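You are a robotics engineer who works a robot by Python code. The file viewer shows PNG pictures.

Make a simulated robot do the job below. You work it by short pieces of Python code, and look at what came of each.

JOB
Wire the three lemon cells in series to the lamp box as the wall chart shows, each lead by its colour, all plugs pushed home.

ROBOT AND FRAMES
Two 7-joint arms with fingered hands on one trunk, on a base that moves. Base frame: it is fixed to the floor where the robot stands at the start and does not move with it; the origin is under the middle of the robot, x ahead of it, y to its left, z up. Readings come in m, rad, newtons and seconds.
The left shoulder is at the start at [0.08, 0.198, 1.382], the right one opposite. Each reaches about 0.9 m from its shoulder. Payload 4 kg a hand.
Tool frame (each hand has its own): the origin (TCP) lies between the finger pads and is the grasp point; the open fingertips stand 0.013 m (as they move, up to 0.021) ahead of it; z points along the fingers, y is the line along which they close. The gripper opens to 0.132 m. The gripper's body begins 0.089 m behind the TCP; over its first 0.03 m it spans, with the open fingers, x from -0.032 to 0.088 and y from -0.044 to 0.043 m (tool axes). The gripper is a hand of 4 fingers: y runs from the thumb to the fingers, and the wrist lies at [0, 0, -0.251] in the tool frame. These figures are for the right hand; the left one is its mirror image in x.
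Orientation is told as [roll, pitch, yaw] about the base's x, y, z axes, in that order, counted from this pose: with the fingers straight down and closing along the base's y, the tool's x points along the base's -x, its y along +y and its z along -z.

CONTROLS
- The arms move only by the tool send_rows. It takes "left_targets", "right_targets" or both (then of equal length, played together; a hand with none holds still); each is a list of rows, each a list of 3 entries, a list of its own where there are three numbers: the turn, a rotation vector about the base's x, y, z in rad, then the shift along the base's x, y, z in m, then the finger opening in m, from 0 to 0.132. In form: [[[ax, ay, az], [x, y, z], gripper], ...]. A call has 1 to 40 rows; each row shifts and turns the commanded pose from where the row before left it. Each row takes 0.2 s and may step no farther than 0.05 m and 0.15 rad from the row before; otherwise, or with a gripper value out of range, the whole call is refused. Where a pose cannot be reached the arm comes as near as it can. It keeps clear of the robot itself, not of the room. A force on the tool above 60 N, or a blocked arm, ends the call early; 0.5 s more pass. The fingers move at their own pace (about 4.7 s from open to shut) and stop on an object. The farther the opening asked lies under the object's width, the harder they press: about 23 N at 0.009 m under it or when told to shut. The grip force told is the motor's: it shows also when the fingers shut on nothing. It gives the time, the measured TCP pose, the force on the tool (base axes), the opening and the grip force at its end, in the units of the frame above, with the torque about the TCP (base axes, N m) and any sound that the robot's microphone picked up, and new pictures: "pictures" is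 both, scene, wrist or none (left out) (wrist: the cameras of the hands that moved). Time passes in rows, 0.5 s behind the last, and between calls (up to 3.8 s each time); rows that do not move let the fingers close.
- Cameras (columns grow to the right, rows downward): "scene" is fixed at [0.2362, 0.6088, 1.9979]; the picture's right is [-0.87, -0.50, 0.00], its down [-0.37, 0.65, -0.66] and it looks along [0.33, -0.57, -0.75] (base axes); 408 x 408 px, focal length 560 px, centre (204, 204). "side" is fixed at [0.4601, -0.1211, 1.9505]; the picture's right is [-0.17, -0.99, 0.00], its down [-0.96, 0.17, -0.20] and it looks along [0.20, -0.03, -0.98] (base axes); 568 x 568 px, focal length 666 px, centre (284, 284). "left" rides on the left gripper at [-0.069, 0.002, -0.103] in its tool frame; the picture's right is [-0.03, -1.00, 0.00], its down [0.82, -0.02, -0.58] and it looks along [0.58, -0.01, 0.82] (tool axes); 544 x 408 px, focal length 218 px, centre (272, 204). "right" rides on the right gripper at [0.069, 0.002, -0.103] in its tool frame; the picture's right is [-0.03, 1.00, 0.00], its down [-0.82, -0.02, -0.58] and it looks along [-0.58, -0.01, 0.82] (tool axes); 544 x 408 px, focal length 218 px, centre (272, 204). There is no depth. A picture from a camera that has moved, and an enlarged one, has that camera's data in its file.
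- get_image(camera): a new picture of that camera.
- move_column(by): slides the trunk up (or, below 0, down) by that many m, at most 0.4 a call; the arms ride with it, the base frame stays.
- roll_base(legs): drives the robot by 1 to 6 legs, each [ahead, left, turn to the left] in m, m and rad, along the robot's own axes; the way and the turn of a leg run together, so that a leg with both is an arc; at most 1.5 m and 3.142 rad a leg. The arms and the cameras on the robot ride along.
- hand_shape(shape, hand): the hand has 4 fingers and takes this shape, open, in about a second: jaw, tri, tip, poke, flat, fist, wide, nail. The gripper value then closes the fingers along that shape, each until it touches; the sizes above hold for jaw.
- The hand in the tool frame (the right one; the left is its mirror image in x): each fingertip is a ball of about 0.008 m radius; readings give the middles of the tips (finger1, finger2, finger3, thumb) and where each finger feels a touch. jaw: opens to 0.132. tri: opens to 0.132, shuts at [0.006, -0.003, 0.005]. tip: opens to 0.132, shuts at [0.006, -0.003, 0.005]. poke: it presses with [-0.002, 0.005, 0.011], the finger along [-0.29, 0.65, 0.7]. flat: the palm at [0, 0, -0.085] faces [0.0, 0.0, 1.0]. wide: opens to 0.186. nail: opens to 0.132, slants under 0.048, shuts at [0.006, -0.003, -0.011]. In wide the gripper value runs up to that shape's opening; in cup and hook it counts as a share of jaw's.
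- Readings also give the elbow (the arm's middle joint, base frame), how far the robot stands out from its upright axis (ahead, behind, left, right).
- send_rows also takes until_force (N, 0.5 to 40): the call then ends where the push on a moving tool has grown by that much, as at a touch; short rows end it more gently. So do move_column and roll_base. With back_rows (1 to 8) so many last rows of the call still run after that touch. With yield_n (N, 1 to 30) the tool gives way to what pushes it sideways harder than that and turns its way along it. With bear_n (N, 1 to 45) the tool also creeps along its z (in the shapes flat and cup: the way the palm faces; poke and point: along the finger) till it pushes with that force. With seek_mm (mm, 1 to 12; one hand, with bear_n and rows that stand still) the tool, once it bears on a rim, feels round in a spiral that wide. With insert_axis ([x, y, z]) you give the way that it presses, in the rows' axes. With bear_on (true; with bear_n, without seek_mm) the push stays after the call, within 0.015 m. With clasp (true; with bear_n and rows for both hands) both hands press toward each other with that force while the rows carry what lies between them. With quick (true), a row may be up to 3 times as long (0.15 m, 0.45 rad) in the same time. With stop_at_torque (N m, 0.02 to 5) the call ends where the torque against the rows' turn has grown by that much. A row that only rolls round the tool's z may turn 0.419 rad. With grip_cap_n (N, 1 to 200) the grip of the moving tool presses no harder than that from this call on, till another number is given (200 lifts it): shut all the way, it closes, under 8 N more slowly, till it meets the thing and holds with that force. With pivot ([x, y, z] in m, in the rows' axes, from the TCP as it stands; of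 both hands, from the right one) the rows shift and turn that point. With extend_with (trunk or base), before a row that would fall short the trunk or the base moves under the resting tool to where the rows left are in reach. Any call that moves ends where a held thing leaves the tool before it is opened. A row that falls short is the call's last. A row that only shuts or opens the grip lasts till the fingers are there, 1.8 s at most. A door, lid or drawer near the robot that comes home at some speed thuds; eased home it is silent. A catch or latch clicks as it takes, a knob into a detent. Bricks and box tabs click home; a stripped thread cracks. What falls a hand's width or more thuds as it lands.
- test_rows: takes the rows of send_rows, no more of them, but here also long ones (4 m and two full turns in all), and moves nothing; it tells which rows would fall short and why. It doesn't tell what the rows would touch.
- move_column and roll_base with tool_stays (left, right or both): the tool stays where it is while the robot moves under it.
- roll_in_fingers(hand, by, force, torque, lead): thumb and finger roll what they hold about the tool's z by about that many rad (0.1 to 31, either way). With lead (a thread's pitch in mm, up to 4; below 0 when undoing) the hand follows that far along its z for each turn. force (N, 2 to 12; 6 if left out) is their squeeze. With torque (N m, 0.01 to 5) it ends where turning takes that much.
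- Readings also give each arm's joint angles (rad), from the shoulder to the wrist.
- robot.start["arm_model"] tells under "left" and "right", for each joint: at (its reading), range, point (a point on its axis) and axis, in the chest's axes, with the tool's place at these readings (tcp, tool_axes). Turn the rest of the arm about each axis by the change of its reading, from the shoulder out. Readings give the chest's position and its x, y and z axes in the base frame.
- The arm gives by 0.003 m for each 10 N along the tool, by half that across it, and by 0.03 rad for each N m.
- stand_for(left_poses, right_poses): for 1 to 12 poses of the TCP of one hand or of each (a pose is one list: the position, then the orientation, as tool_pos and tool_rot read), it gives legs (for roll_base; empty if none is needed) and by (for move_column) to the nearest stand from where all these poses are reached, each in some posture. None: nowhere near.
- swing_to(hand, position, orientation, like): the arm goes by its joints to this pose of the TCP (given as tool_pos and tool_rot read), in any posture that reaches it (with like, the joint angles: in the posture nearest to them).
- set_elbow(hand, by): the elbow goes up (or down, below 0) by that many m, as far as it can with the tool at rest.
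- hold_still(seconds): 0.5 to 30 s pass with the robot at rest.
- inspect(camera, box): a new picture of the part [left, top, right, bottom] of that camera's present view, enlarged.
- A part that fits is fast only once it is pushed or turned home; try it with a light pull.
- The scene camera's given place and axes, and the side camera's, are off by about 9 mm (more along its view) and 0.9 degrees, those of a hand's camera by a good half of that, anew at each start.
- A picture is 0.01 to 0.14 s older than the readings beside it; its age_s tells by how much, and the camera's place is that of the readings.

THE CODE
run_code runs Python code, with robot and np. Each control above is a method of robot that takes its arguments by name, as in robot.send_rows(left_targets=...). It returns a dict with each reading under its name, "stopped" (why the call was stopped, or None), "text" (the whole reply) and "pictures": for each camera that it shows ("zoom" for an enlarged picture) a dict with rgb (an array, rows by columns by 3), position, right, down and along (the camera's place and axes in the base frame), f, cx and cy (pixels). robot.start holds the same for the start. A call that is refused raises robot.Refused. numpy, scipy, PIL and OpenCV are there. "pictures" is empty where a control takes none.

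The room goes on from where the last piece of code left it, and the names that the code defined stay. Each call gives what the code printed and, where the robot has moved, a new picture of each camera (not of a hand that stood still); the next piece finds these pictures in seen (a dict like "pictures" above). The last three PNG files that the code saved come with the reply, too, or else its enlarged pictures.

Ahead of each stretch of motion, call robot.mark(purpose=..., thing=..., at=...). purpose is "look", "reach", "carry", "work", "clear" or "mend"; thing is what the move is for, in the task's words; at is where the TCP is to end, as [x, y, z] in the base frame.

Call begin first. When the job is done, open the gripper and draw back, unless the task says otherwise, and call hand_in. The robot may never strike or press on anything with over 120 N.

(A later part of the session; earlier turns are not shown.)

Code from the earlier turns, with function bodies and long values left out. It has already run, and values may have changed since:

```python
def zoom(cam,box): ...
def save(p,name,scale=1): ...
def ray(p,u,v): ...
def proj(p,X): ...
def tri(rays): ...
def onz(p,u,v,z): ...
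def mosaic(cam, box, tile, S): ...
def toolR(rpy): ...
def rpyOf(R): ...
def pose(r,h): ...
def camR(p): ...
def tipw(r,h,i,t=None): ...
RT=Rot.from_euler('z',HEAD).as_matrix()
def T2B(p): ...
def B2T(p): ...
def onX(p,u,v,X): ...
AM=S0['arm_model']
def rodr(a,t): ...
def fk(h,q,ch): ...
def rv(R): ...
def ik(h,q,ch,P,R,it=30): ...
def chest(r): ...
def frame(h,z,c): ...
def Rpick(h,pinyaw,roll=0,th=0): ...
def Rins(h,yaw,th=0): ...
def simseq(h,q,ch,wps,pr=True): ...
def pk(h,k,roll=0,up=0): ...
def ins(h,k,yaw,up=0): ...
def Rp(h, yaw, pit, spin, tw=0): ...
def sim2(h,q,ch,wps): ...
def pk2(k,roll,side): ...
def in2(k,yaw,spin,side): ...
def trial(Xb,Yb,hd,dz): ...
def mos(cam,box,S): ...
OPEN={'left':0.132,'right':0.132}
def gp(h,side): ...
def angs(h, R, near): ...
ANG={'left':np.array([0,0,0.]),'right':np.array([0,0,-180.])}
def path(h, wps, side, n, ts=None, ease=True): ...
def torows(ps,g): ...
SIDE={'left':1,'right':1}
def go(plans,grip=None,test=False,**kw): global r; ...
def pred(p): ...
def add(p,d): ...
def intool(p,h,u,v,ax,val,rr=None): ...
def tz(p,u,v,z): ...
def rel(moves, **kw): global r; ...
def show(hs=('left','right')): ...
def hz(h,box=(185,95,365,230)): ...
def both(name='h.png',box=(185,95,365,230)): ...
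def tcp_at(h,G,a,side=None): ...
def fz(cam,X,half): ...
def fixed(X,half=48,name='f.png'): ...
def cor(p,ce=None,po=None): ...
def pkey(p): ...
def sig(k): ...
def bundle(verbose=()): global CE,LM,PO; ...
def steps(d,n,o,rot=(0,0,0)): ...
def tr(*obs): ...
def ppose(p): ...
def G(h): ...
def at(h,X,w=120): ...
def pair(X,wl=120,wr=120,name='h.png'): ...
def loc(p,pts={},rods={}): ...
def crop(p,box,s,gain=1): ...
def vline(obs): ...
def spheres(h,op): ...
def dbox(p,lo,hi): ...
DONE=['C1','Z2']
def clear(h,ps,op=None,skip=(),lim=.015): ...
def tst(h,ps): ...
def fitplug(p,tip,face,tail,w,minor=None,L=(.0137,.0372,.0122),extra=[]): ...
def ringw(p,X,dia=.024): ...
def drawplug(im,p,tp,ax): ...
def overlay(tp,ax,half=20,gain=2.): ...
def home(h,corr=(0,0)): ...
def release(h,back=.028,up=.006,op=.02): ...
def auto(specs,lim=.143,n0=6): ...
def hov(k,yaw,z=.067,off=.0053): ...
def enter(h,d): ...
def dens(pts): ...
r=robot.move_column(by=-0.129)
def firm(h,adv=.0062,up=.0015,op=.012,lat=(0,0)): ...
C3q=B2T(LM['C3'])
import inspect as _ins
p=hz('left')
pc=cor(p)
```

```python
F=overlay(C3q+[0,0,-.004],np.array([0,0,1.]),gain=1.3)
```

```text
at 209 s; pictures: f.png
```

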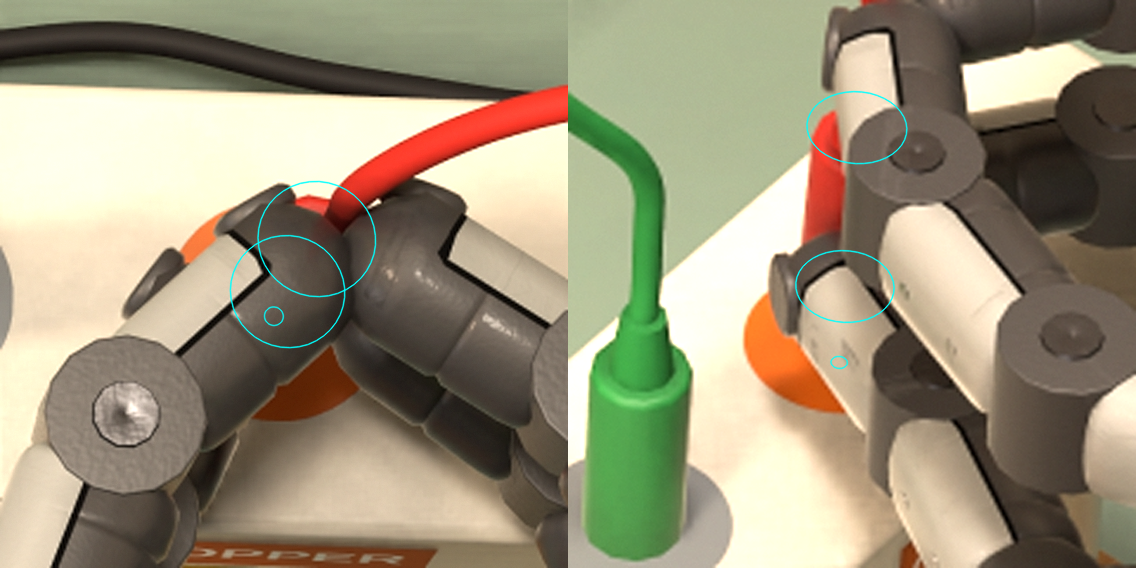

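```python
robot.mark(purpose='work',thing='red plug into copper socket of third lemon',at=tcp_at('left',C3q+[0,0,.014],ANG['left']))
firm('left',adv=.0068,up=.001,lat=(0,.0005))
if r['left_gripper_force']>18:
    g=G('left');print(g-C3q)
    home('left',(0,0))
F=fixed(T2B(C3q+[0,0,.02]),36)
p=hz('left');save(p['rgb'],'h.png')
```

```text
t 211.0 chest z 1.2145 []
left G [-0.1547 -0.5218  0.1414] rot err [ 0.003  0.001 -0.001] F [-0.8  0.6 -0.4] T [-0.   -0.03  0.01] open 0.0018 22.6 q [-1.04  0.07  0.45  1.48  1.32  1.45  2.27]
    [[-0.0182, 0.0115, 0.0038], [0.0177, 0.0053, 0.006], [0.0177, -0.0048, 0.0052], [-0.018, -0.01, 0.0047]] {'left_mean force': [0.51, 0.18, 0.22], 'left_touch': [[-0.0185, 0.006, 0.0053], None, None, [-0.018, -0.006, 0.0057]]}
[-0.00044207  0.00108908  0.02330195]
t 214.0 chest z 1.2133 ['heard: snap', "stopped in row 13 (left hand): the force on the tool changed by as much as was asked; the commanded pose now lies on the row's line, as far along as the tool got"]
left G [-0.1553 -0.5229  0.131 ] rot err [-0.002  0.001 -0.004] F [-0.3 -0.2  2.4] T [ 0.03 -0.08  0.  ] open 0.002 22.8 q [-1.05  0.07  0.43  1.47  1.31  1.44  2.31]
    [[-0.0182, 0.0115, 0.0038], [0.0177, 0.0053, 0.006], [0.0177, -0.0048, 0.0052], [-0.018, -0.01, 0.0047]] {'left_touch': [[-0.0192, 0.006, 0.0049], None, None, [-0.0178, -0.0056, 0.0057]]}
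at 214 s; pictures: scene, left, side, f.png, h.png
```

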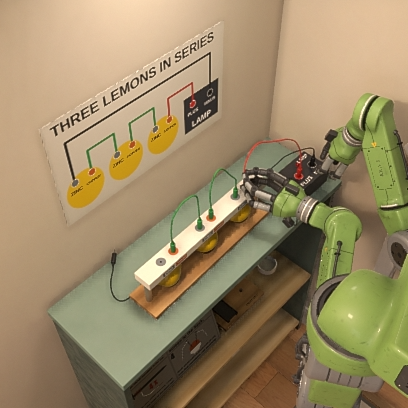

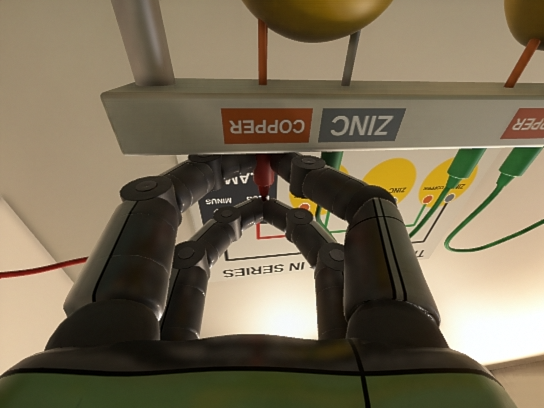

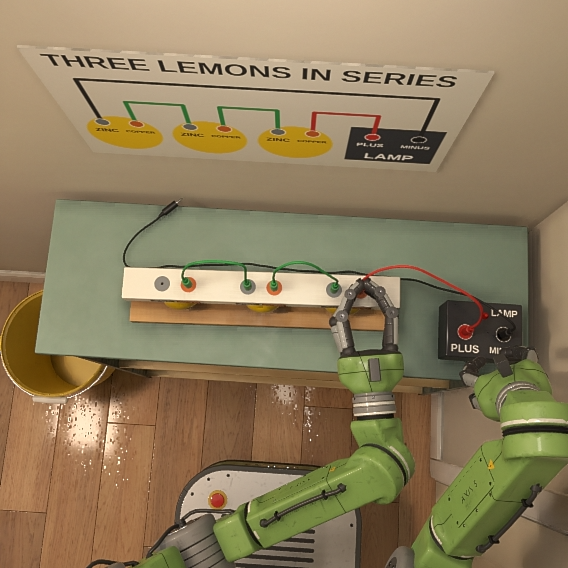

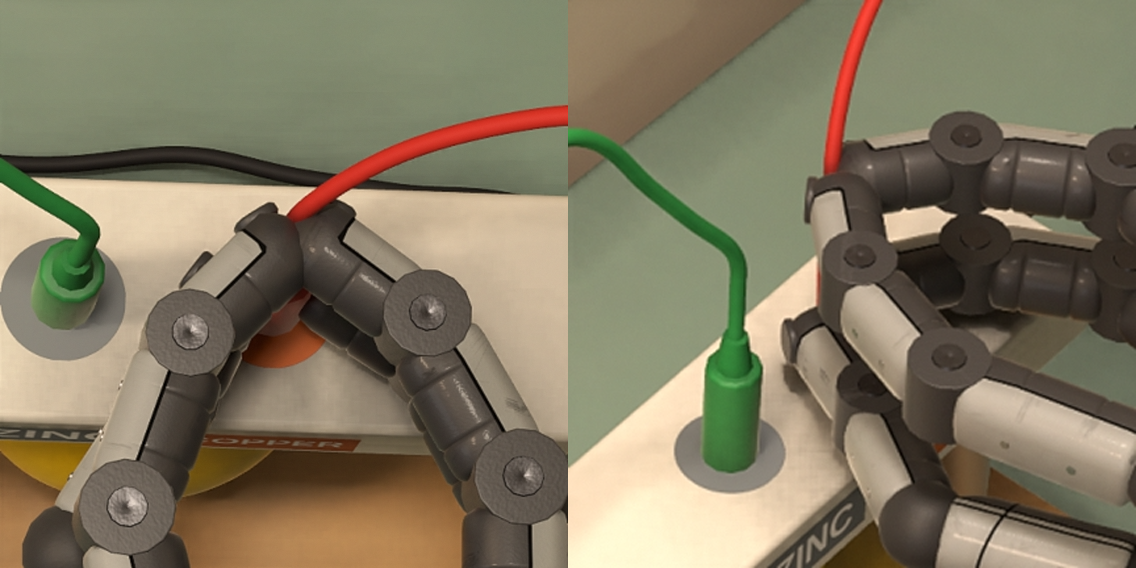

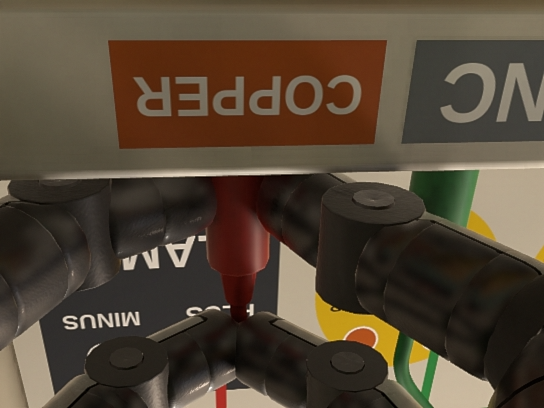

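```python
robot.mark(purpose='clear',thing='red plug in copper socket of third lemon',at=tcp_at('left',G('left')+[-.028,-.004,.006],ANG['left']))
release('left',op=.016);DONE.append('C3')
F=fixed(T2B(C3q+[0,0,.02]),36)
FK=fixed(T2B([-.06,-.17,0]),60,'k.png')
```

```text
t 216.0 chest z 1.2135 []
left G [-0.1823 -0.525   0.1365] rot err [0.001 0.016 0.006] F [-1.2 -0.1  0.1] T [ 0.01  0.01 -0.01] open 0.0145 0.0 q [-1.11  0.04  0.46  1.51  1.26  1.54  2.24]
    [[-0.0185, 0.0157, 0.0051], [0.0181, 0.0157, 0.005], [0.0183, -0.0149, 0.0053], [-0.0191, -0.0161, 0.0061]] {}
at 216 s; pictures: scene, left, side, f.png, k.png
```

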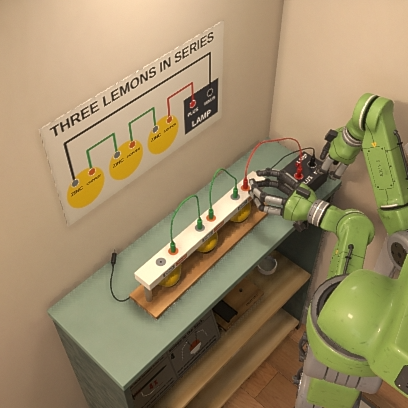

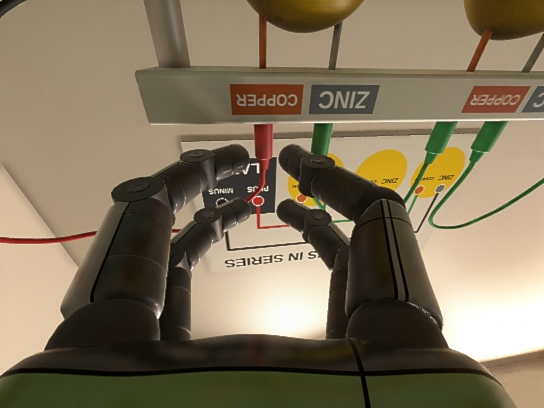

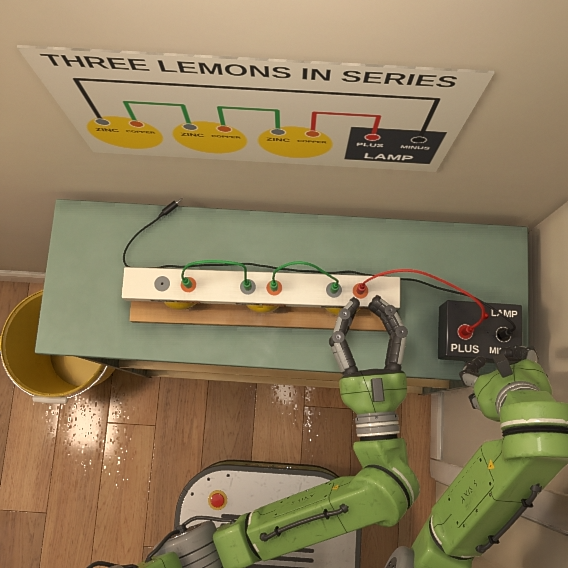

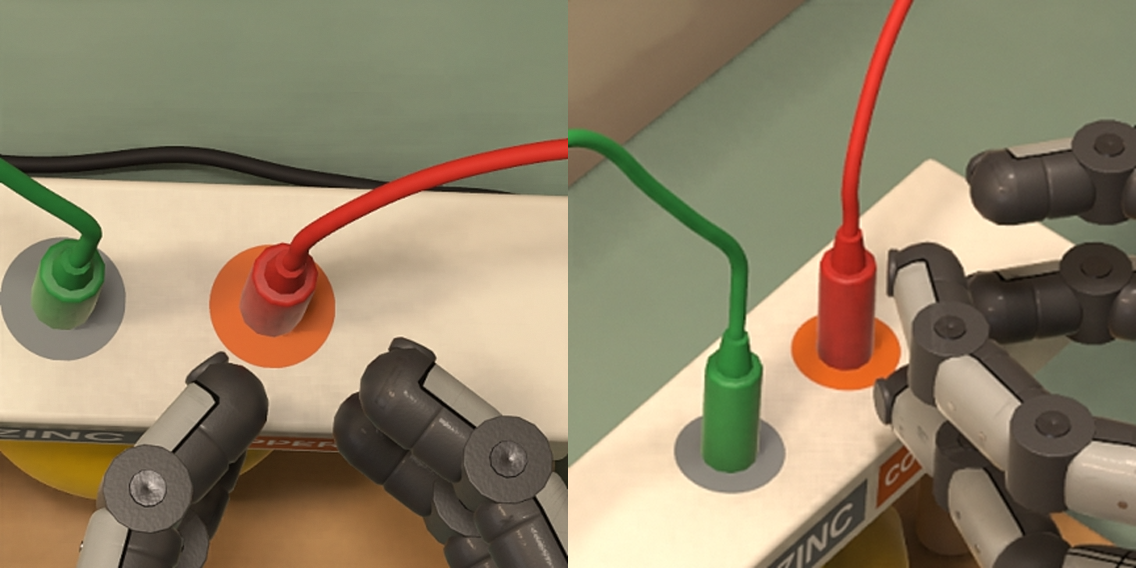

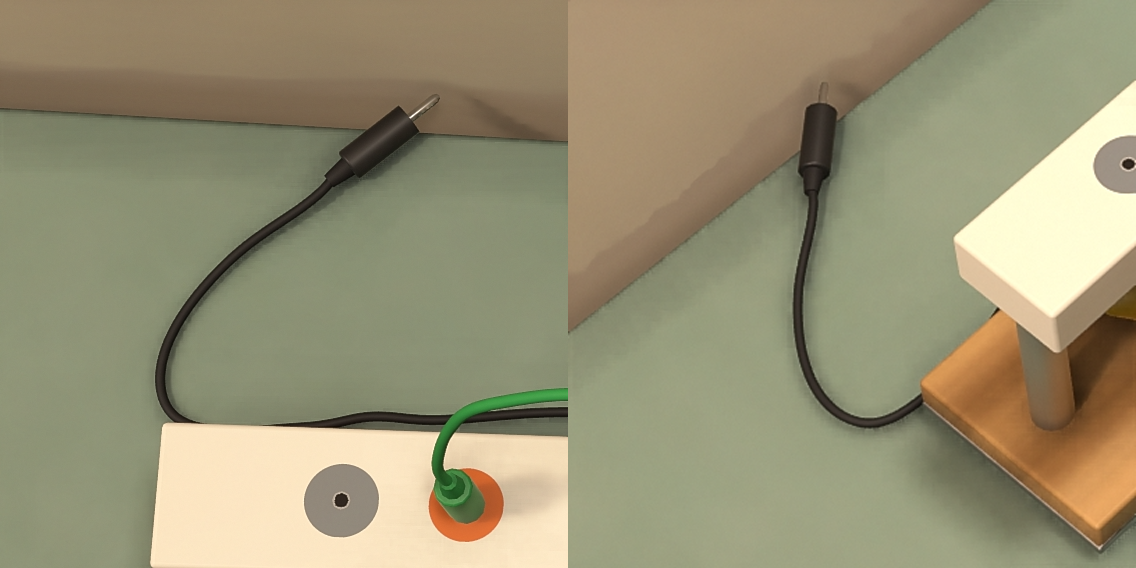

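```python
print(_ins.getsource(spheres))
FK=fixed(T2B([-.012,-.195,.006]),24,'k.png')
im=np.clip(FK[0]['rgb']*1.6,0,255).astype(np.uint8);save(im,'k.png')
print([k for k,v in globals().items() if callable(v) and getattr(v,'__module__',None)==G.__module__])
```

```text
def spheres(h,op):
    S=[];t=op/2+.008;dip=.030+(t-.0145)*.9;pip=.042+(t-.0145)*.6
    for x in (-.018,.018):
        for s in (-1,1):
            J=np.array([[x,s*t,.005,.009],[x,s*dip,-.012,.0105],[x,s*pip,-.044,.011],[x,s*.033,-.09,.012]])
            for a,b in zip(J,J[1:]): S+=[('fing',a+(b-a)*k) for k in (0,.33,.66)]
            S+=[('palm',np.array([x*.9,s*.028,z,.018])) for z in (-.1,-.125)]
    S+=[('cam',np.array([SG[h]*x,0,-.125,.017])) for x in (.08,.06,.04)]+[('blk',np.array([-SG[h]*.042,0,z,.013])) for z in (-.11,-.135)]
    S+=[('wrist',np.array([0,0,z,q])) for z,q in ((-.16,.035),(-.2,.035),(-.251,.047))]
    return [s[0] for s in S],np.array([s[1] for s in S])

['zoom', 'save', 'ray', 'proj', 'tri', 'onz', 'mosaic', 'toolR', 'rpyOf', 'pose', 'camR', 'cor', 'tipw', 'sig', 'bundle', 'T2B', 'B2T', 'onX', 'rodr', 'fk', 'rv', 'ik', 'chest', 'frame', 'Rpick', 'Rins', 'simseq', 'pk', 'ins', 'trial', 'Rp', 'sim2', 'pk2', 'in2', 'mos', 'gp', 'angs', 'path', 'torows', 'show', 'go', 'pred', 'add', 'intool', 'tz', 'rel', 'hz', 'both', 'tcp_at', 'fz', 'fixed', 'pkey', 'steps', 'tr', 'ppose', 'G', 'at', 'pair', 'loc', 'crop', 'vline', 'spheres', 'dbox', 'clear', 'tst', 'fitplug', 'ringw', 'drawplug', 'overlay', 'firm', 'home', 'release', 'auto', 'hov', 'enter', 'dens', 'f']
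at 216 s; pictures: k.png
```

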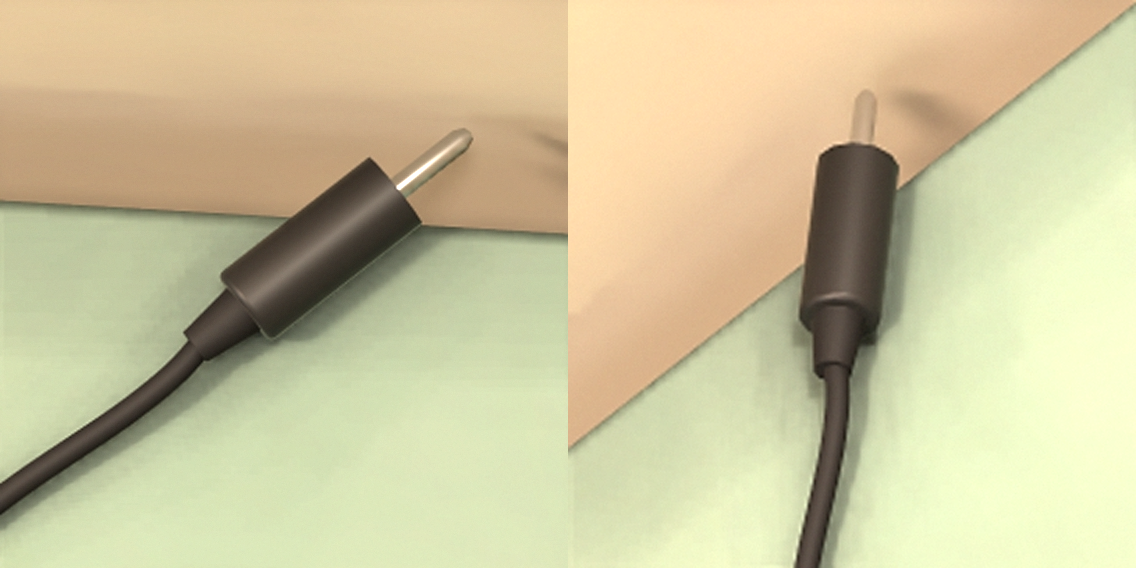

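```python
a,b=FK
kt,kf,kr=[tz(a,*uv,.0062) for uv in ((472,131),(396,189),(195,346))]
print(kt,kf,kr,np.linalg.norm(kf-kr),np.linalg.norm(kt-kf))
print(tr((a,472,131),(b,866,90)),tr((a,396,189),(b,859,166)),tr((a,195,346),(b,834,372)))
ku=(kr-kt)/np.linalg.norm(kr-kt);print('cord azimuth',np.degrees(np.arctan2(ku[1],ku[0])))
print('edge',tz(a,10,202,0),tz(a,560,234,0))
def tips(h,P,R,op): 
    t=op/2+.008;return np.array([B2T(P+R@[x,y,.005]) for x in (.018,-.018) for y in (-t,t)])
for s in (.016,.019,.022):
  for an in ([0,16,132],[0,18,140],[8,18,132],[10,20,130],[10,20,125],[0,20,142]):
    R=Rp('left',*an);z=RT.T@R[:,2];g=kf+ku*s-z*.0104
    P=T2B(g)-R@gp('left',-1)
    print(s,an,g.round(4),tips('left',P,R,.003)[:,2].round(4),end=' ');clear('left',[(P,R)],op=.003,lim=.02)
```

```text
[ 0.01249585 -0.22108289  0.0062    ] [ 0.00299607 -0.21082679  0.0062    ] [-0.02253799 -0.18390121  0.0062    ] 0.03710761486053585 0.013979746400424556
(array([ 0.0127, -0.2209,  0.006 ]), array([0.0002, 0.0002])) (array([ 0.003 , -0.2108,  0.0061]), array([0.0001, 0.0001])) (array([-0.0225, -0.1838,  0.0058]), array([0.0001, 0.0001]))
cord azimuth 133.2964059351898
edge [-3.96416338e-04 -1.53207673e-01  1.11022302e-16] [-4.31215366e-04 -2.34270105e-01  1.11022302e-16]
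0.016 [0, 16, 132] [-0.0108 -0.1992  0.0162] [0.0181 0.0143 0.0115 0.0076] clear left {'wall': (0.0016, 'fing', 0), 'table': (-0.0017, 'fing', 0)}
0.016 [0, 18, 140] [-0.0112 -0.1992  0.0161] [0.018  0.0142 0.0095 0.0057] clear left {'wall': (0.0065, 'fing', 0), 'table': (-0.0036, 'fing', 0), 'bar': (0.0144, 'cam', 0)}
0.016 [8, 18, 132] [-0.0112 -0.1996  0.0161] [0.0183 0.0139 0.0108 0.0065] clear left {'wall': (0.0065, 'fing', 0), 'table': (-0.0028, 'fing', 0), 'bar': (0.0096, 'cam', 0)}
0.016 [10, 20, 130] [-0.0115 -0.1998  0.016 ] [0.0185 0.0135 0.0105 0.0056] clear left {'wall': (0.0076, 'fing', 0), 'table': (-0.0037, 'fing', 0), 'bar': (0.0057, 'cam', 0)}
0.016 [10, 20, 125] [-0.0115 -0.1998  0.016 ] [0.0186 0.0133 0.0116 0.0062] clear left {'wall': (0.0061, 'fing', 0), 'table': (-0.0031, 'fing', 0), 'bar': (0.014, 'cam', 0)}
0.016 [0, 20, 142] [-0.0115 -0.1992  0.016 ] [0.018  0.014  0.0083 0.0043] clear left {'wall': (0.0082, 'fing', 0), 'table': (-0.005, 'fing', 0), 'bar': (0.0093, 'cam', 0)}
0.019 [0, 16, 132] [-0.0129 -0.197   0.0162] [0.0181 0.0143 0.0115 0.0076] clear left {'wall': (0.0036, 'fing', 0), 'table': (-0.0017, 'fing', 0)}
0.019 [0, 18, 140] [-0.0132 -0.197   0.0161] [0.018  0.0142 0.0095 0.0057] clear left {'wall': (0.0085, 'fing', 0), 'table': (-0.0036, 'fing', 0), 'bar': (0.0153, 'cam', 0)}
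0.019 [8, 18, 132] [-0.0132 -0.1974  0.0161] [0.0183 0.0139 0.0108 0.0065] clear left {'wall': (0.0086, 'fing', 0), 'table': (-0.0028, 'fing', 0), 'bar': (0.0103, 'cam', 0)}
0.019 [10, 20, 130] [-0.0135 -0.1976  0.016 ] [0.0185 0.0135 0.0105 0.0056] clear left {'wall': (0.0097, 'fing', 0), 'table': (-0.0037, 'fing', 0), 'bar': (0.0066, 'cam', 0)}
0.019 [10, 20, 125] [-0.0135 -0.1976  0.016 ] [0.0186 0.0133 0.0116 0.0062] clear left {'wall': (0.0081, 'fing', 0), 'table': (-0.0031, 'fing', 0), 'bar': (0.0147, 'cam', 0)}
0.019 [0, 20, 142] [-0.0136 -0.197   0.016 ] [0.018  0.014  0.0083 0.0043] clear left {'wall': (0.0103, 'fing', 0), 'table': (-0.005, 'fing', 0), 'bar': (0.0098, 'cam', 0)}
0.022 [0, 16, 132] [-0.015  -0.1948  0.0162] [0.0181 0.0143 0.0115 0.0076] clear left {'wall': (0.0057, 'fing', 0), 'table': (-0.0017, 'fing', 0)}
0.022 [0, 18, 140] [-0.0153 -0.1948  0.0161] [0.018  0.0142 0.0095 0.0057] clear left {'wall': (0.0106, 'fing', 0), 'table': (-0.0036, 'fing', 0), 'bar': (0.0153, 'cam', 0)}
0.022 [8, 18, 132] [-0.0153 -0.1953  0.0161] [0.0183 0.0139 0.0108 0.0065] clear left {'wall': (0.0106, 'fing', 0), 'table': (-0.0028, 'fing', 0), 'bar': (0.0113, 'cam', 0)}
0.022 [10, 20, 130] [-0.0156 -0.1954  0.016 ] [0.0185 0.0135 0.0105 0.0056] clear left {'wall': (0.0117, 'fing', 0), 'table': (-0.0037, 'fing', 0), 'bar': (0.0078, 'cam', 0)}
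0.022 [10, 20, 125] [-0.0156 -0.1954  0.016 ] [0.0186 0.0133 0.0116 0.0062] clear left {'wall': (0.0102, 'fing', 0), 'table': (-0.0031, 'fing', 0), 'bar': (0.0142, 'cam', 0)}
0.022 [0, 20, 142] [-0.0156 -0.1948  0.016 ] [0.018  0.014  0.0083 0.0043] clear left {'wall': (0.0123, 'fing', 0), 'table': (-0.005, 'fing', 0), 'bar': (0.0094, 'cam', 0)}
at 216 s; pictures: none, as the robot has not moved
```

```python
SIDE['left']=-1
AK=[31,13.7,109]
zK=RT.T@Rp('left',*AK)[:,2];GK=kf+ku*.020-zK*.0091;print(GK)
R=Rp('left',*AK);P=T2B(GK)-R@gp('left',-1);print(tips('left',P,R,.003).round(4));clear('left',[(P,R)],op=.003,lim=.03)
W=[([-.212,-.47,.178],[8,84,174]),([-.205,-.27,.19],[15,52,142]),([-.135,-.17,.18],[23,26,120]),([-.04,-.175,.115],[30,14.5,110]),(GK+[-.004,0,.017],AK)]
pl=auto({'left':(W,None)},n0=22)
clear('left',pl['left'][0],op=.008,lim=.04);go(pl,test=True)
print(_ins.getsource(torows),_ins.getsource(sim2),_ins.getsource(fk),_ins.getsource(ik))
```

```text
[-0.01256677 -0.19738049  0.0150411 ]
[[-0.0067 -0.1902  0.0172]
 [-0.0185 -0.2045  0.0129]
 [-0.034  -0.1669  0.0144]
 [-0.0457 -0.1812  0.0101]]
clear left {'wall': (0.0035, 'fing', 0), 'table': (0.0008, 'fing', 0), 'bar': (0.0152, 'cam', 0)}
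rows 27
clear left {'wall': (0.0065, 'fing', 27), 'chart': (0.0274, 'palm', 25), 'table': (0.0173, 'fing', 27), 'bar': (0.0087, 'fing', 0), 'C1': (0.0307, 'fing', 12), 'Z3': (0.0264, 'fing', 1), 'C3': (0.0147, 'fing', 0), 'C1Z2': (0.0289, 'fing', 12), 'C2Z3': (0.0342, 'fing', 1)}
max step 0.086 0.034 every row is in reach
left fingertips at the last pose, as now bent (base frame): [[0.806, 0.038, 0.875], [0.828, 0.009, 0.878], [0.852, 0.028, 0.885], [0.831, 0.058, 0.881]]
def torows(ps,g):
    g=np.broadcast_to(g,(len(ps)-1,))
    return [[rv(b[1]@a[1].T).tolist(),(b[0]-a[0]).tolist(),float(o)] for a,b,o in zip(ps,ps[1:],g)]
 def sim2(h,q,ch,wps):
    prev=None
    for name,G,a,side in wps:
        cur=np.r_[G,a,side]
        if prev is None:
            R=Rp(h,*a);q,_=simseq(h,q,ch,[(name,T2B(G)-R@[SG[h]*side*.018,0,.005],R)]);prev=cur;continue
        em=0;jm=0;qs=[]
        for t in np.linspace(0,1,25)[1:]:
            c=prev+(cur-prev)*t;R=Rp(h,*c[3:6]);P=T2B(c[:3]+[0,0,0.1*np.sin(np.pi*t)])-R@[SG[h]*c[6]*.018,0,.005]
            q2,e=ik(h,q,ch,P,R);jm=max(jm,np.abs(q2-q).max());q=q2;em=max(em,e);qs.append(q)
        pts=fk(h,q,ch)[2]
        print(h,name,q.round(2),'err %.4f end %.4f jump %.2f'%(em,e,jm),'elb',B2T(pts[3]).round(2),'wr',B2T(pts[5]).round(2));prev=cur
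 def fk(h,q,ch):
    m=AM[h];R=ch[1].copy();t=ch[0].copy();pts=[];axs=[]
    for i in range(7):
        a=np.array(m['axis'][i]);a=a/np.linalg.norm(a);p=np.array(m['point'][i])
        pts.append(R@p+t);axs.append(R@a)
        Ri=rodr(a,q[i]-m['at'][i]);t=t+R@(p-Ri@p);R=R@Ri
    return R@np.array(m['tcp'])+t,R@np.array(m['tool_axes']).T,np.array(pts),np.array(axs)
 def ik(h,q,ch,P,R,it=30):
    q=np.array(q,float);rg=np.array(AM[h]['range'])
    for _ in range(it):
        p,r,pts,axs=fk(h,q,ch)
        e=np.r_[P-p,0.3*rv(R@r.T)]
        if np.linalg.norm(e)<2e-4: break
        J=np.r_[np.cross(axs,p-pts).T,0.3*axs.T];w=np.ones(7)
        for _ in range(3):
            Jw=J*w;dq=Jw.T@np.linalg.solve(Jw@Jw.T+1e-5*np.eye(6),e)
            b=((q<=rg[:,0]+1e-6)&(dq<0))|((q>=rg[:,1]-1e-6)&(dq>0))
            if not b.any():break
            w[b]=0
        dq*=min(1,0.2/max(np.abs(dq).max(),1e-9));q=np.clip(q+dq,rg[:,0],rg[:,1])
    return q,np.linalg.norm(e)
at 216 s; pictures: scene, side
```

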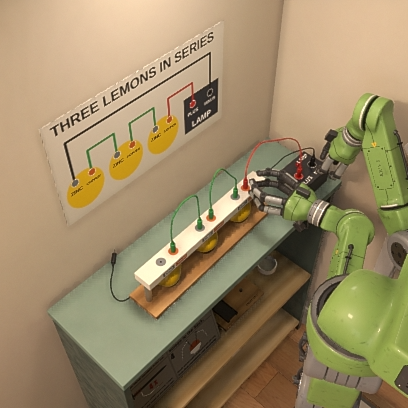

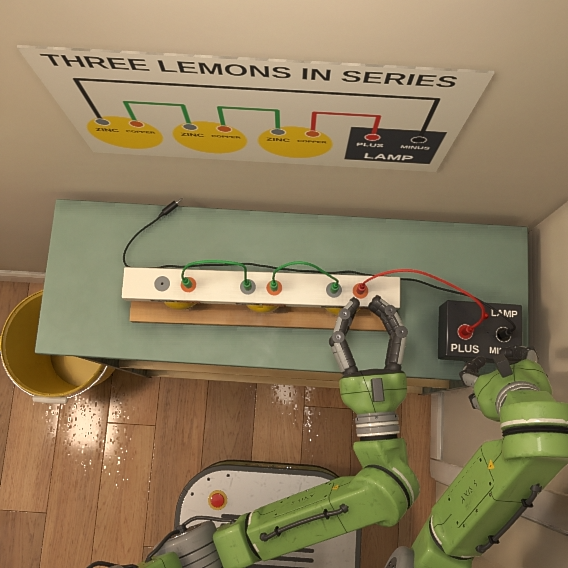

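```python
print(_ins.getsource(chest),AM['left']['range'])
def simpath(h,q,ps,ch=None,every=5):
    ch=ch or chest(r)
    for i,(P,R) in enumerate(ps):
        q,e=ik(h,q,ch,P,R)
        if i%every==0 or i==len(ps)-1 or e>.001:
            pts=fk(h,q,ch)[2];print(i,q.round(2),round(e,4),'elb',B2T(pts[3]).round(2),'wr',B2T(pts[5]).round(2))
    return q
def seg(h,A,B,n=12):
    out=[]
    for t in np.linspace(0,1,n):
        c=np.r_[A[0],A[1]]*(1-t)+np.r_[B[0],B[1]]*t;R=Rp(h,*c[3:]);out.append((T2B(c[:3])-R@gp(h,SIDE[h]),R))
    return out
q=simpath('left',np.array(r['left_joint angles']),pl['left'][0])
S1=(GK+[-.028,.019,.001],[31,3,106]);ps=seg('left',(GK,AK),S1);clear('left',ps,op=.003,lim=.03);q=simpath('left',q,ps,every=20)
Z1=B2T(LM['Z1']);print(Z1)
S2=([-.07,-.165,.13],[25,15,95]);S3=([-.14,-.18,.18],[10,70,25]);S4=(Z1+[-.005,0,.036],[5,90,0])
for A,B in ((S1,S2),(S2,S3),(S3,S4)):
    ps=seg('left',A,B);clear('left',ps,op=.006,lim=.03);q=simpath('left',q,ps,every=20)
```

```text
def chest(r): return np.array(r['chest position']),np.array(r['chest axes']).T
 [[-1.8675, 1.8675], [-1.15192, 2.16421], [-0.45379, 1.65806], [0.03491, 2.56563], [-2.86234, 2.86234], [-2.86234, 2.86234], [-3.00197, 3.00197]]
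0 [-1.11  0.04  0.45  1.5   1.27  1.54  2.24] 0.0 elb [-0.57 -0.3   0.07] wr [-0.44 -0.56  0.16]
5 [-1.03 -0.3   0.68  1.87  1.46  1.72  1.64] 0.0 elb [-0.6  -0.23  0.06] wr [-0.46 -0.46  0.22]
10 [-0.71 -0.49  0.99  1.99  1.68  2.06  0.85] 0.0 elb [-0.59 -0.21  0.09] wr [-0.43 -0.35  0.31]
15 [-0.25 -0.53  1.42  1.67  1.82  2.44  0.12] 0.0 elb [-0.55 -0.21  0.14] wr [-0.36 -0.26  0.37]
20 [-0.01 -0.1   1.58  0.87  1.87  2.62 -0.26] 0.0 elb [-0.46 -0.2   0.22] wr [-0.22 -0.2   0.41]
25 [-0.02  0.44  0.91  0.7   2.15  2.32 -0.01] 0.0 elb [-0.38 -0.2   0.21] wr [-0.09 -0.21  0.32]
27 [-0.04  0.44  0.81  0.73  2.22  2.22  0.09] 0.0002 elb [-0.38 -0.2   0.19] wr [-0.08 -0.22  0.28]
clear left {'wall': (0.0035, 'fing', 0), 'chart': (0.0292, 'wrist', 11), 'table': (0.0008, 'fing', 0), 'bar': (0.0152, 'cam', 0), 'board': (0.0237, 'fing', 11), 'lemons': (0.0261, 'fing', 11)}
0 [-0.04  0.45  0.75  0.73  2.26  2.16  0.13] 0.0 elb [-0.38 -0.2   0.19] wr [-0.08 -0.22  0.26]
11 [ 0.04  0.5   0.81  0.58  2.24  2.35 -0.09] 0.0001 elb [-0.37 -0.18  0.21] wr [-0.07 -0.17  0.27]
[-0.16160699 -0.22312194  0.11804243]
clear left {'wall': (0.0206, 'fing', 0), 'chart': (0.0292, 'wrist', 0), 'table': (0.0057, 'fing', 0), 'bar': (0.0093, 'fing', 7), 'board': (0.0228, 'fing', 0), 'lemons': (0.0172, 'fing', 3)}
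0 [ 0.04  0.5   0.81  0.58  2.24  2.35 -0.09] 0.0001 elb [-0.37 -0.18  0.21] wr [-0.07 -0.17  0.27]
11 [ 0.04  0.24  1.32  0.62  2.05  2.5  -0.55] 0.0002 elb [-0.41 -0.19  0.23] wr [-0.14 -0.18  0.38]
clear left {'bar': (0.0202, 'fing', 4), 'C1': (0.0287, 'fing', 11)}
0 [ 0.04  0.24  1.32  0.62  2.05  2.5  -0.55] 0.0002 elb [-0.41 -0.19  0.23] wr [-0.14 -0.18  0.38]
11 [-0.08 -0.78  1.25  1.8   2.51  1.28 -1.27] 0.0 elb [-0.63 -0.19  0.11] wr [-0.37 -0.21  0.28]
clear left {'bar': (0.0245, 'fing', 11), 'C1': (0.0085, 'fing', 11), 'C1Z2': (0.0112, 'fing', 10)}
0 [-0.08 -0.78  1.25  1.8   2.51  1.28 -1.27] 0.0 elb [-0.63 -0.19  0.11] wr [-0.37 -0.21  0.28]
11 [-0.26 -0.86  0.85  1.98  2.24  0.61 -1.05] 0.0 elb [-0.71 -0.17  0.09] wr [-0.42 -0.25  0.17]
at 216 s; pictures: none, as the robot has not moved
```

```python
robot.mark(purpose='reach',thing='free plug of the black lead',at=tcp_at('left',GK,AK))
n=len(pl['left'][0])-1
go(pl,{'left':[.016]*3+[.003]*(n-3)})
p=at('left',T2B(kf+ku*.018),150);save(np.clip(p['rgb']*1.5,0,255).astype(np.uint8),'h.png')
FK=fixed(T2B([-.012,-.195,.02]),40,'k.png')
```

```text
t 222.1 chest z 1.2154 []
left G [-0.0151 -0.1958  0.0312] rot err [-0.005  0.002  0.004] F [0.7 0.3 0.5] T [-0.05 -0.04  0.01] open 0.0022 0.1 q [-0.04  0.44  0.77  0.78  2.21  2.25  0.07]
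    [[-0.0179, 0.0084, 0.0057], [0.0179, 0.0087, 0.0049], [0.0176, -0.0092, 0.0052], [-0.0192, -0.0092, 0.0054]] {}
at 222 s; pictures: scene, left, side, h.png, k.png
```

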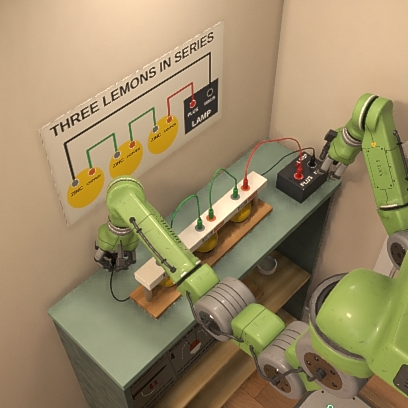

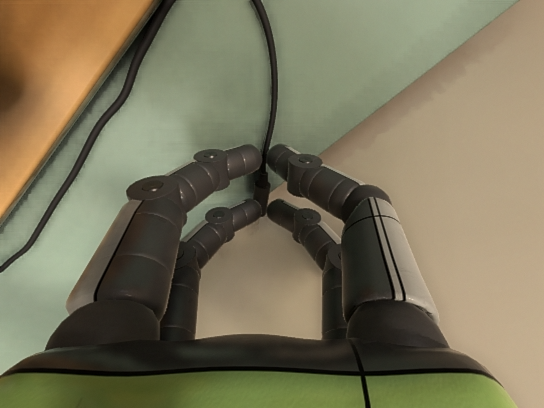

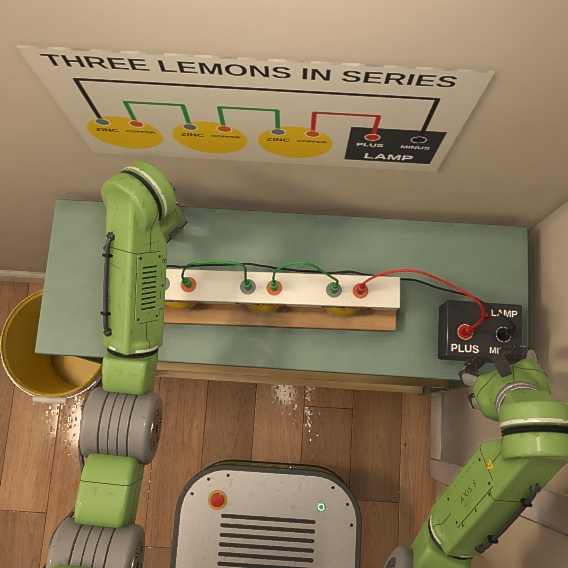

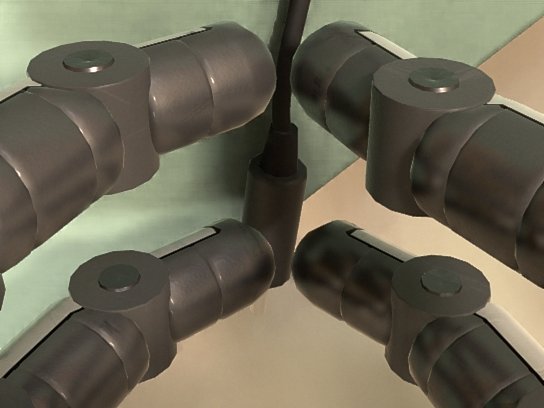

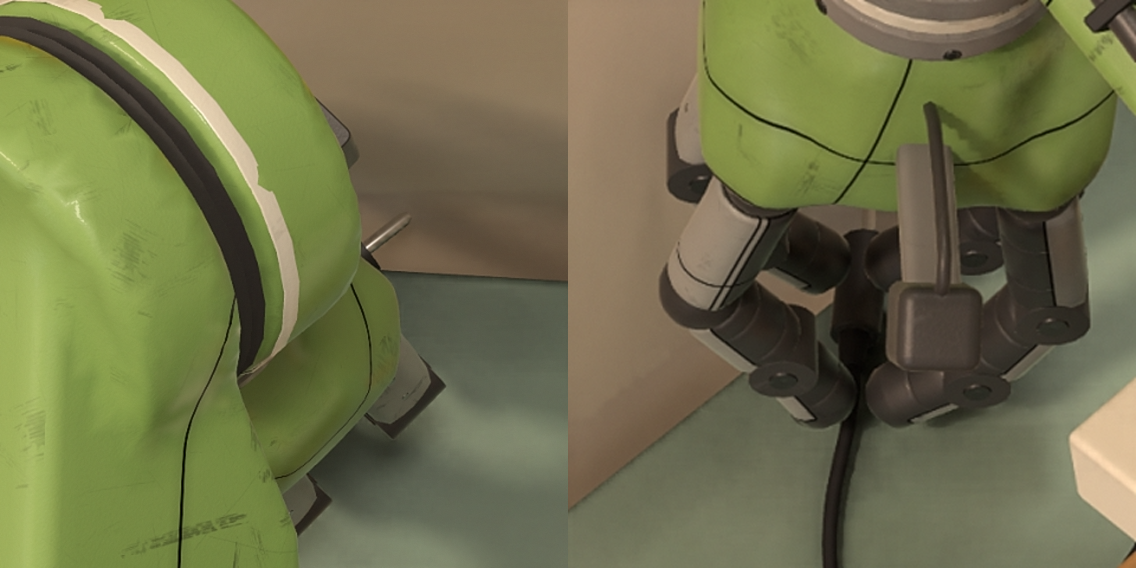

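```python
print(tz(p,284,130,.006),kr)
print(tz(p,278,169,.0061),kf+ku*.028)
pc=cor(p);P,R=pose(r,'left')
print([proj(pc,P+R@np.array(t)).round(0) for t in r['left_fingertips']])
print([proj(cor(FK[1]),P+R@np.array(t)).round(0) for t in r['left_fingertips']])
print(tz(p,540,20,0),tz(p,305,198,0))
```

```text
[-0.02231281 -0.18472371  0.006     ] [-0.02253799 -0.18390121  0.0062    ]
[-0.01608531 -0.1914075   0.0061    ] [-0.01620556 -0.19044794  0.0062    ]
[array([237.,  79.]), array([241., 265.]), array([340., 264.]), array([351.,  74.])]
[array([894., 391.]), array([892., 261.]), array([816., 261.]), array([819., 394.])]
[-0.00092884 -0.1333722   0.        ] [-0.00150805 -0.19405598  0.        ]
at 222 s; pictures: none, as the robot has not moved
```

```python
d=GK+[0,0,.003]-G('left');print(d)
rel({'left':steps(d,5,.003)},until_force=4)
p=at('left',T2B(kf+ku*.018),150);save(np.clip(p['rgb']*1.5,0,255).astype(np.uint8),'h.png')
FK=fixed(T2B([-.012,-.195,.02]),40,'k.png');print(G('left')-GK)
```

```text
[ 0.00249133 -0.00156443 -0.01311625]
t 223.3 chest z 1.2154 []
left G [-0.0142 -0.1995  0.0188] rot err [-0.005  0.002  0.004] F [ 0.7  1.3 -0.3] T [-0.01  0.02  0.03] open 0.0022 0.0 q [-0.04  0.45  0.73  0.79  2.23  2.21  0.1 ]
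    [[-0.0179, 0.0084, 0.0057], [0.0179, 0.0087, 0.0049], [0.0176, -0.0092, 0.0052], [-0.0192, -0.0092, 0.0054]] {}
[-0.00160926 -0.00213178  0.00371625]
at 223 s; pictures: scene, left, side, h.png, k.png
```

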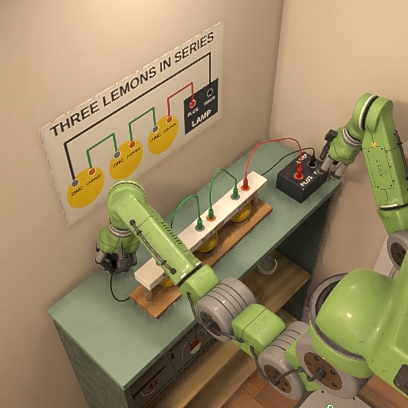

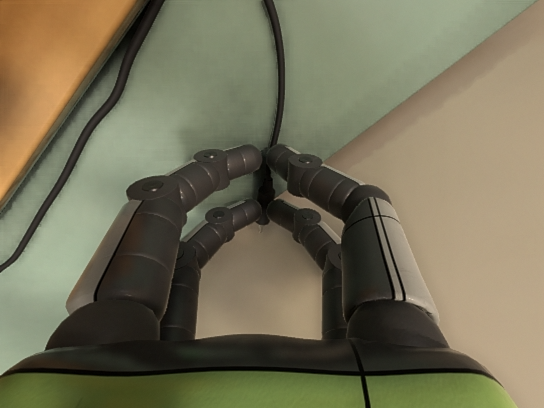

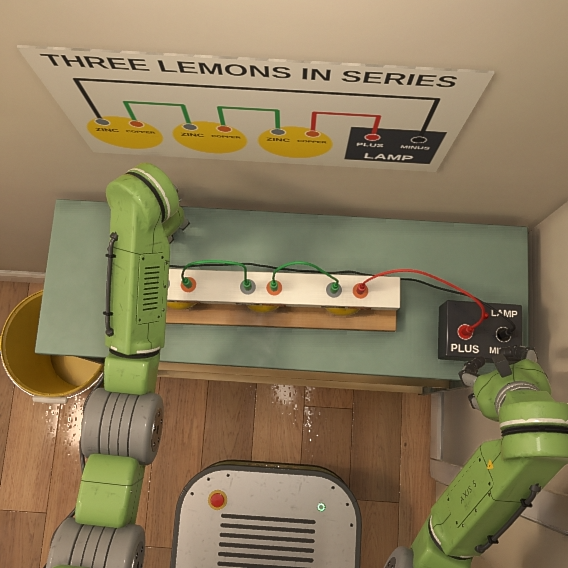

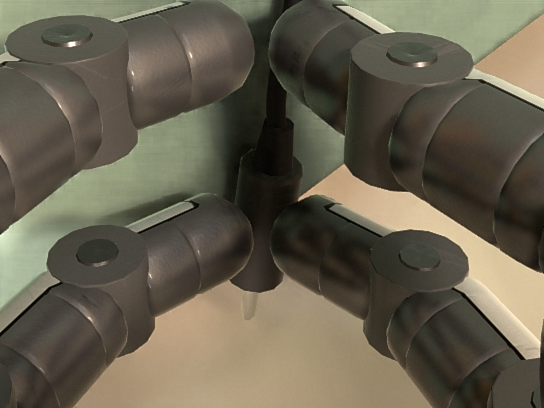

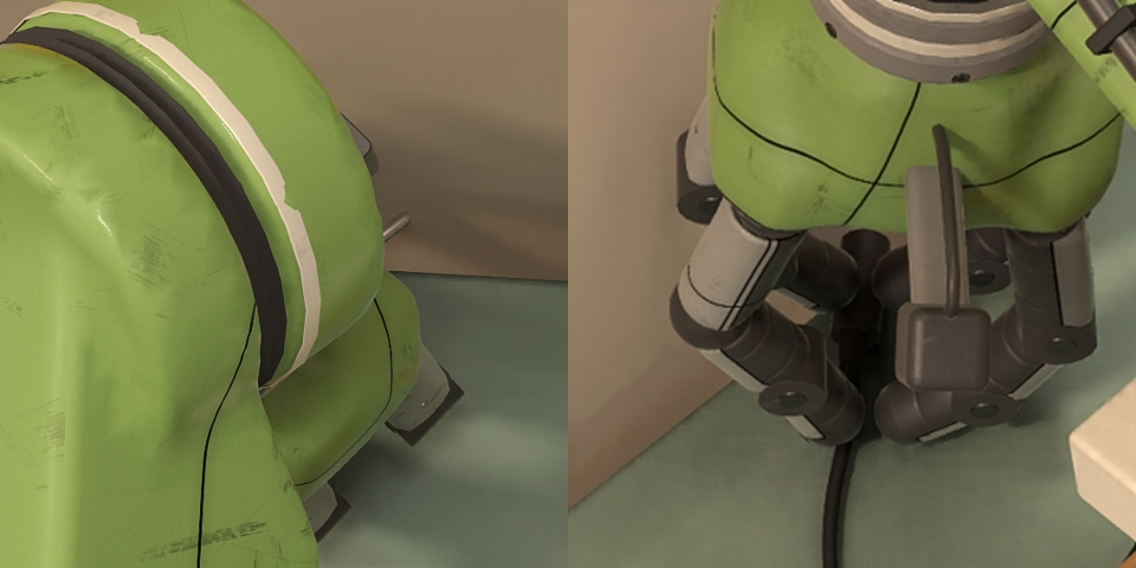

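```python
rel({'left':steps([.0011,.0011,-.003],2,.003)+steps([.0004,.0003,-.004],5,.003)},until_force=3)
p=at('left',T2B(kf+ku*.018),150);save(np.clip(p['rgb']*1.5,0,255).astype(np.uint8),'h.png')
FK=fixed(T2B([-.012,-.195,.02]),40,'k.png');print(G('left')-GK)
```

```text
t 225.2 chest z 1.2154 ["stopped in row 7 (left hand): the force on the tool changed by as much as was asked; the commanded pose now lies on the row's line, as far along as the tool got"]
left G [-0.0126 -0.1972  0.0145] rot err [-0.005 -0.001  0.003] F [0.5 1.5 1.6] T [ 0.01 -0.04  0.02] open 0.0021 0.0 q [-0.04  0.45  0.72  0.79  2.24  2.19  0.11]
    [[-0.0179, 0.0084, 0.0057], [0.0183, 0.01, 0.0051], [0.0179, -0.0102, 0.0062], [-0.0192, -0.0092, 0.0054]] {'left_touch': [None, None, [0.0185, -0.0064, 0.0101], None]}
[-7.26850913e-06  1.92220136e-04 -5.44895038e-04]
at 226 s; pictures: scene, left, side, h.png, k.png
```

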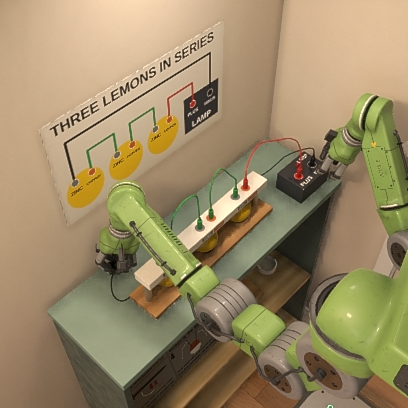

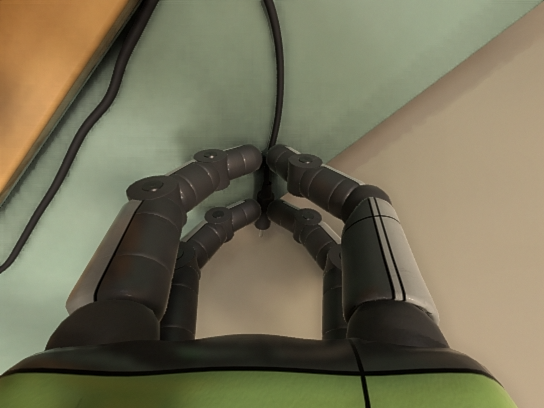

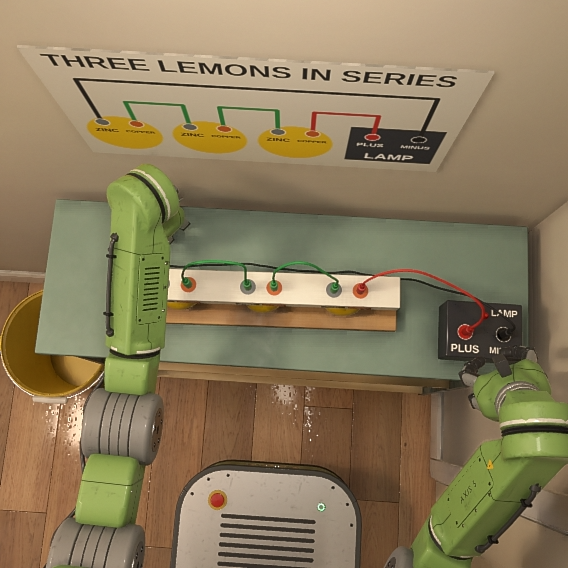

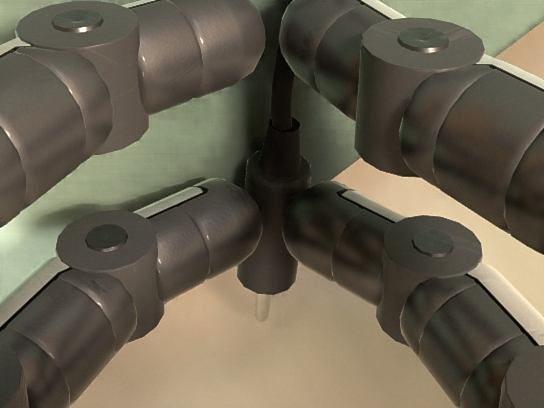

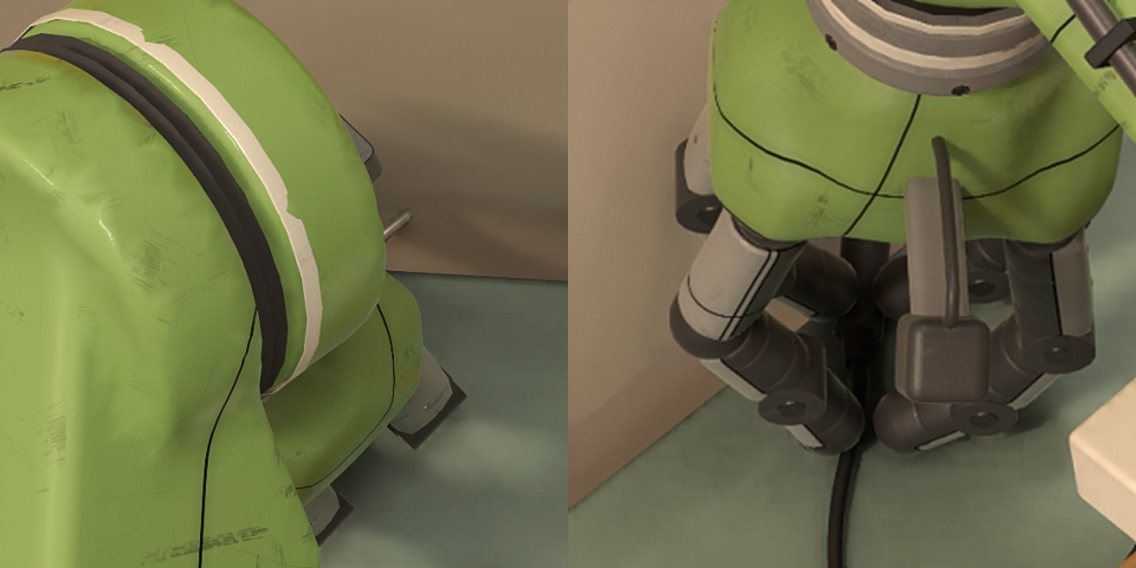

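```python
g1=G('left')+[-.029,.020,-.0003];A1=[31,3,107]
robot.mark(purpose='work',thing='free plug of the black lead, slid out from the wall',at=tcp_at('left',g1,A1))
pl={'left':path('left',[(G('left')+[-.012,.008,-.0003],[31,11,108.5]),(g1,A1)],-1,9,ts=[.4,1])}
clear('left',pl['left'][0],op=.003,lim=.03)
go(pl,until_force=7)
p=at('left',T2B(G('left')-[0,0,.006]),150);save(np.clip(p['rgb']*1.5,0,255).astype(np.uint8),'h.png')
FK=fixed(T2B(g1),50,'k.png')
```

```text
clear left {'wall': (0.0036, 'fing', 0), 'table': (0.0002, 'fing', 0), 'bar': (0.0147, 'cam', 1), 'board': (0.0221, 'fing', 9), 'lemons': (0.0251, 'fing', 9)}
t 227.9 chest z 1.2154 []
left G [-0.0418 -0.178   0.0154] rot err [-0.002  0.001  0.   ] F [ 1.4 -1.5  2.4] T [-0.04 -0.04  0.01] open 0.0023 0.0 q [ 0.04  0.49  0.78  0.65  2.22  2.38 -0.1 ]
    [[-0.0179, 0.0084, 0.0057], [0.0183, 0.01, 0.0051], [0.018, -0.0087, 0.0047], [-0.0192, -0.0092, 0.0054]] {'left_touch': [None, [0.0181, 0.0044, 0.0105], [0.0182, -0.005, 0.0098], None]}
at 228 s; pictures: scene, left, side, h.png, k.png
```

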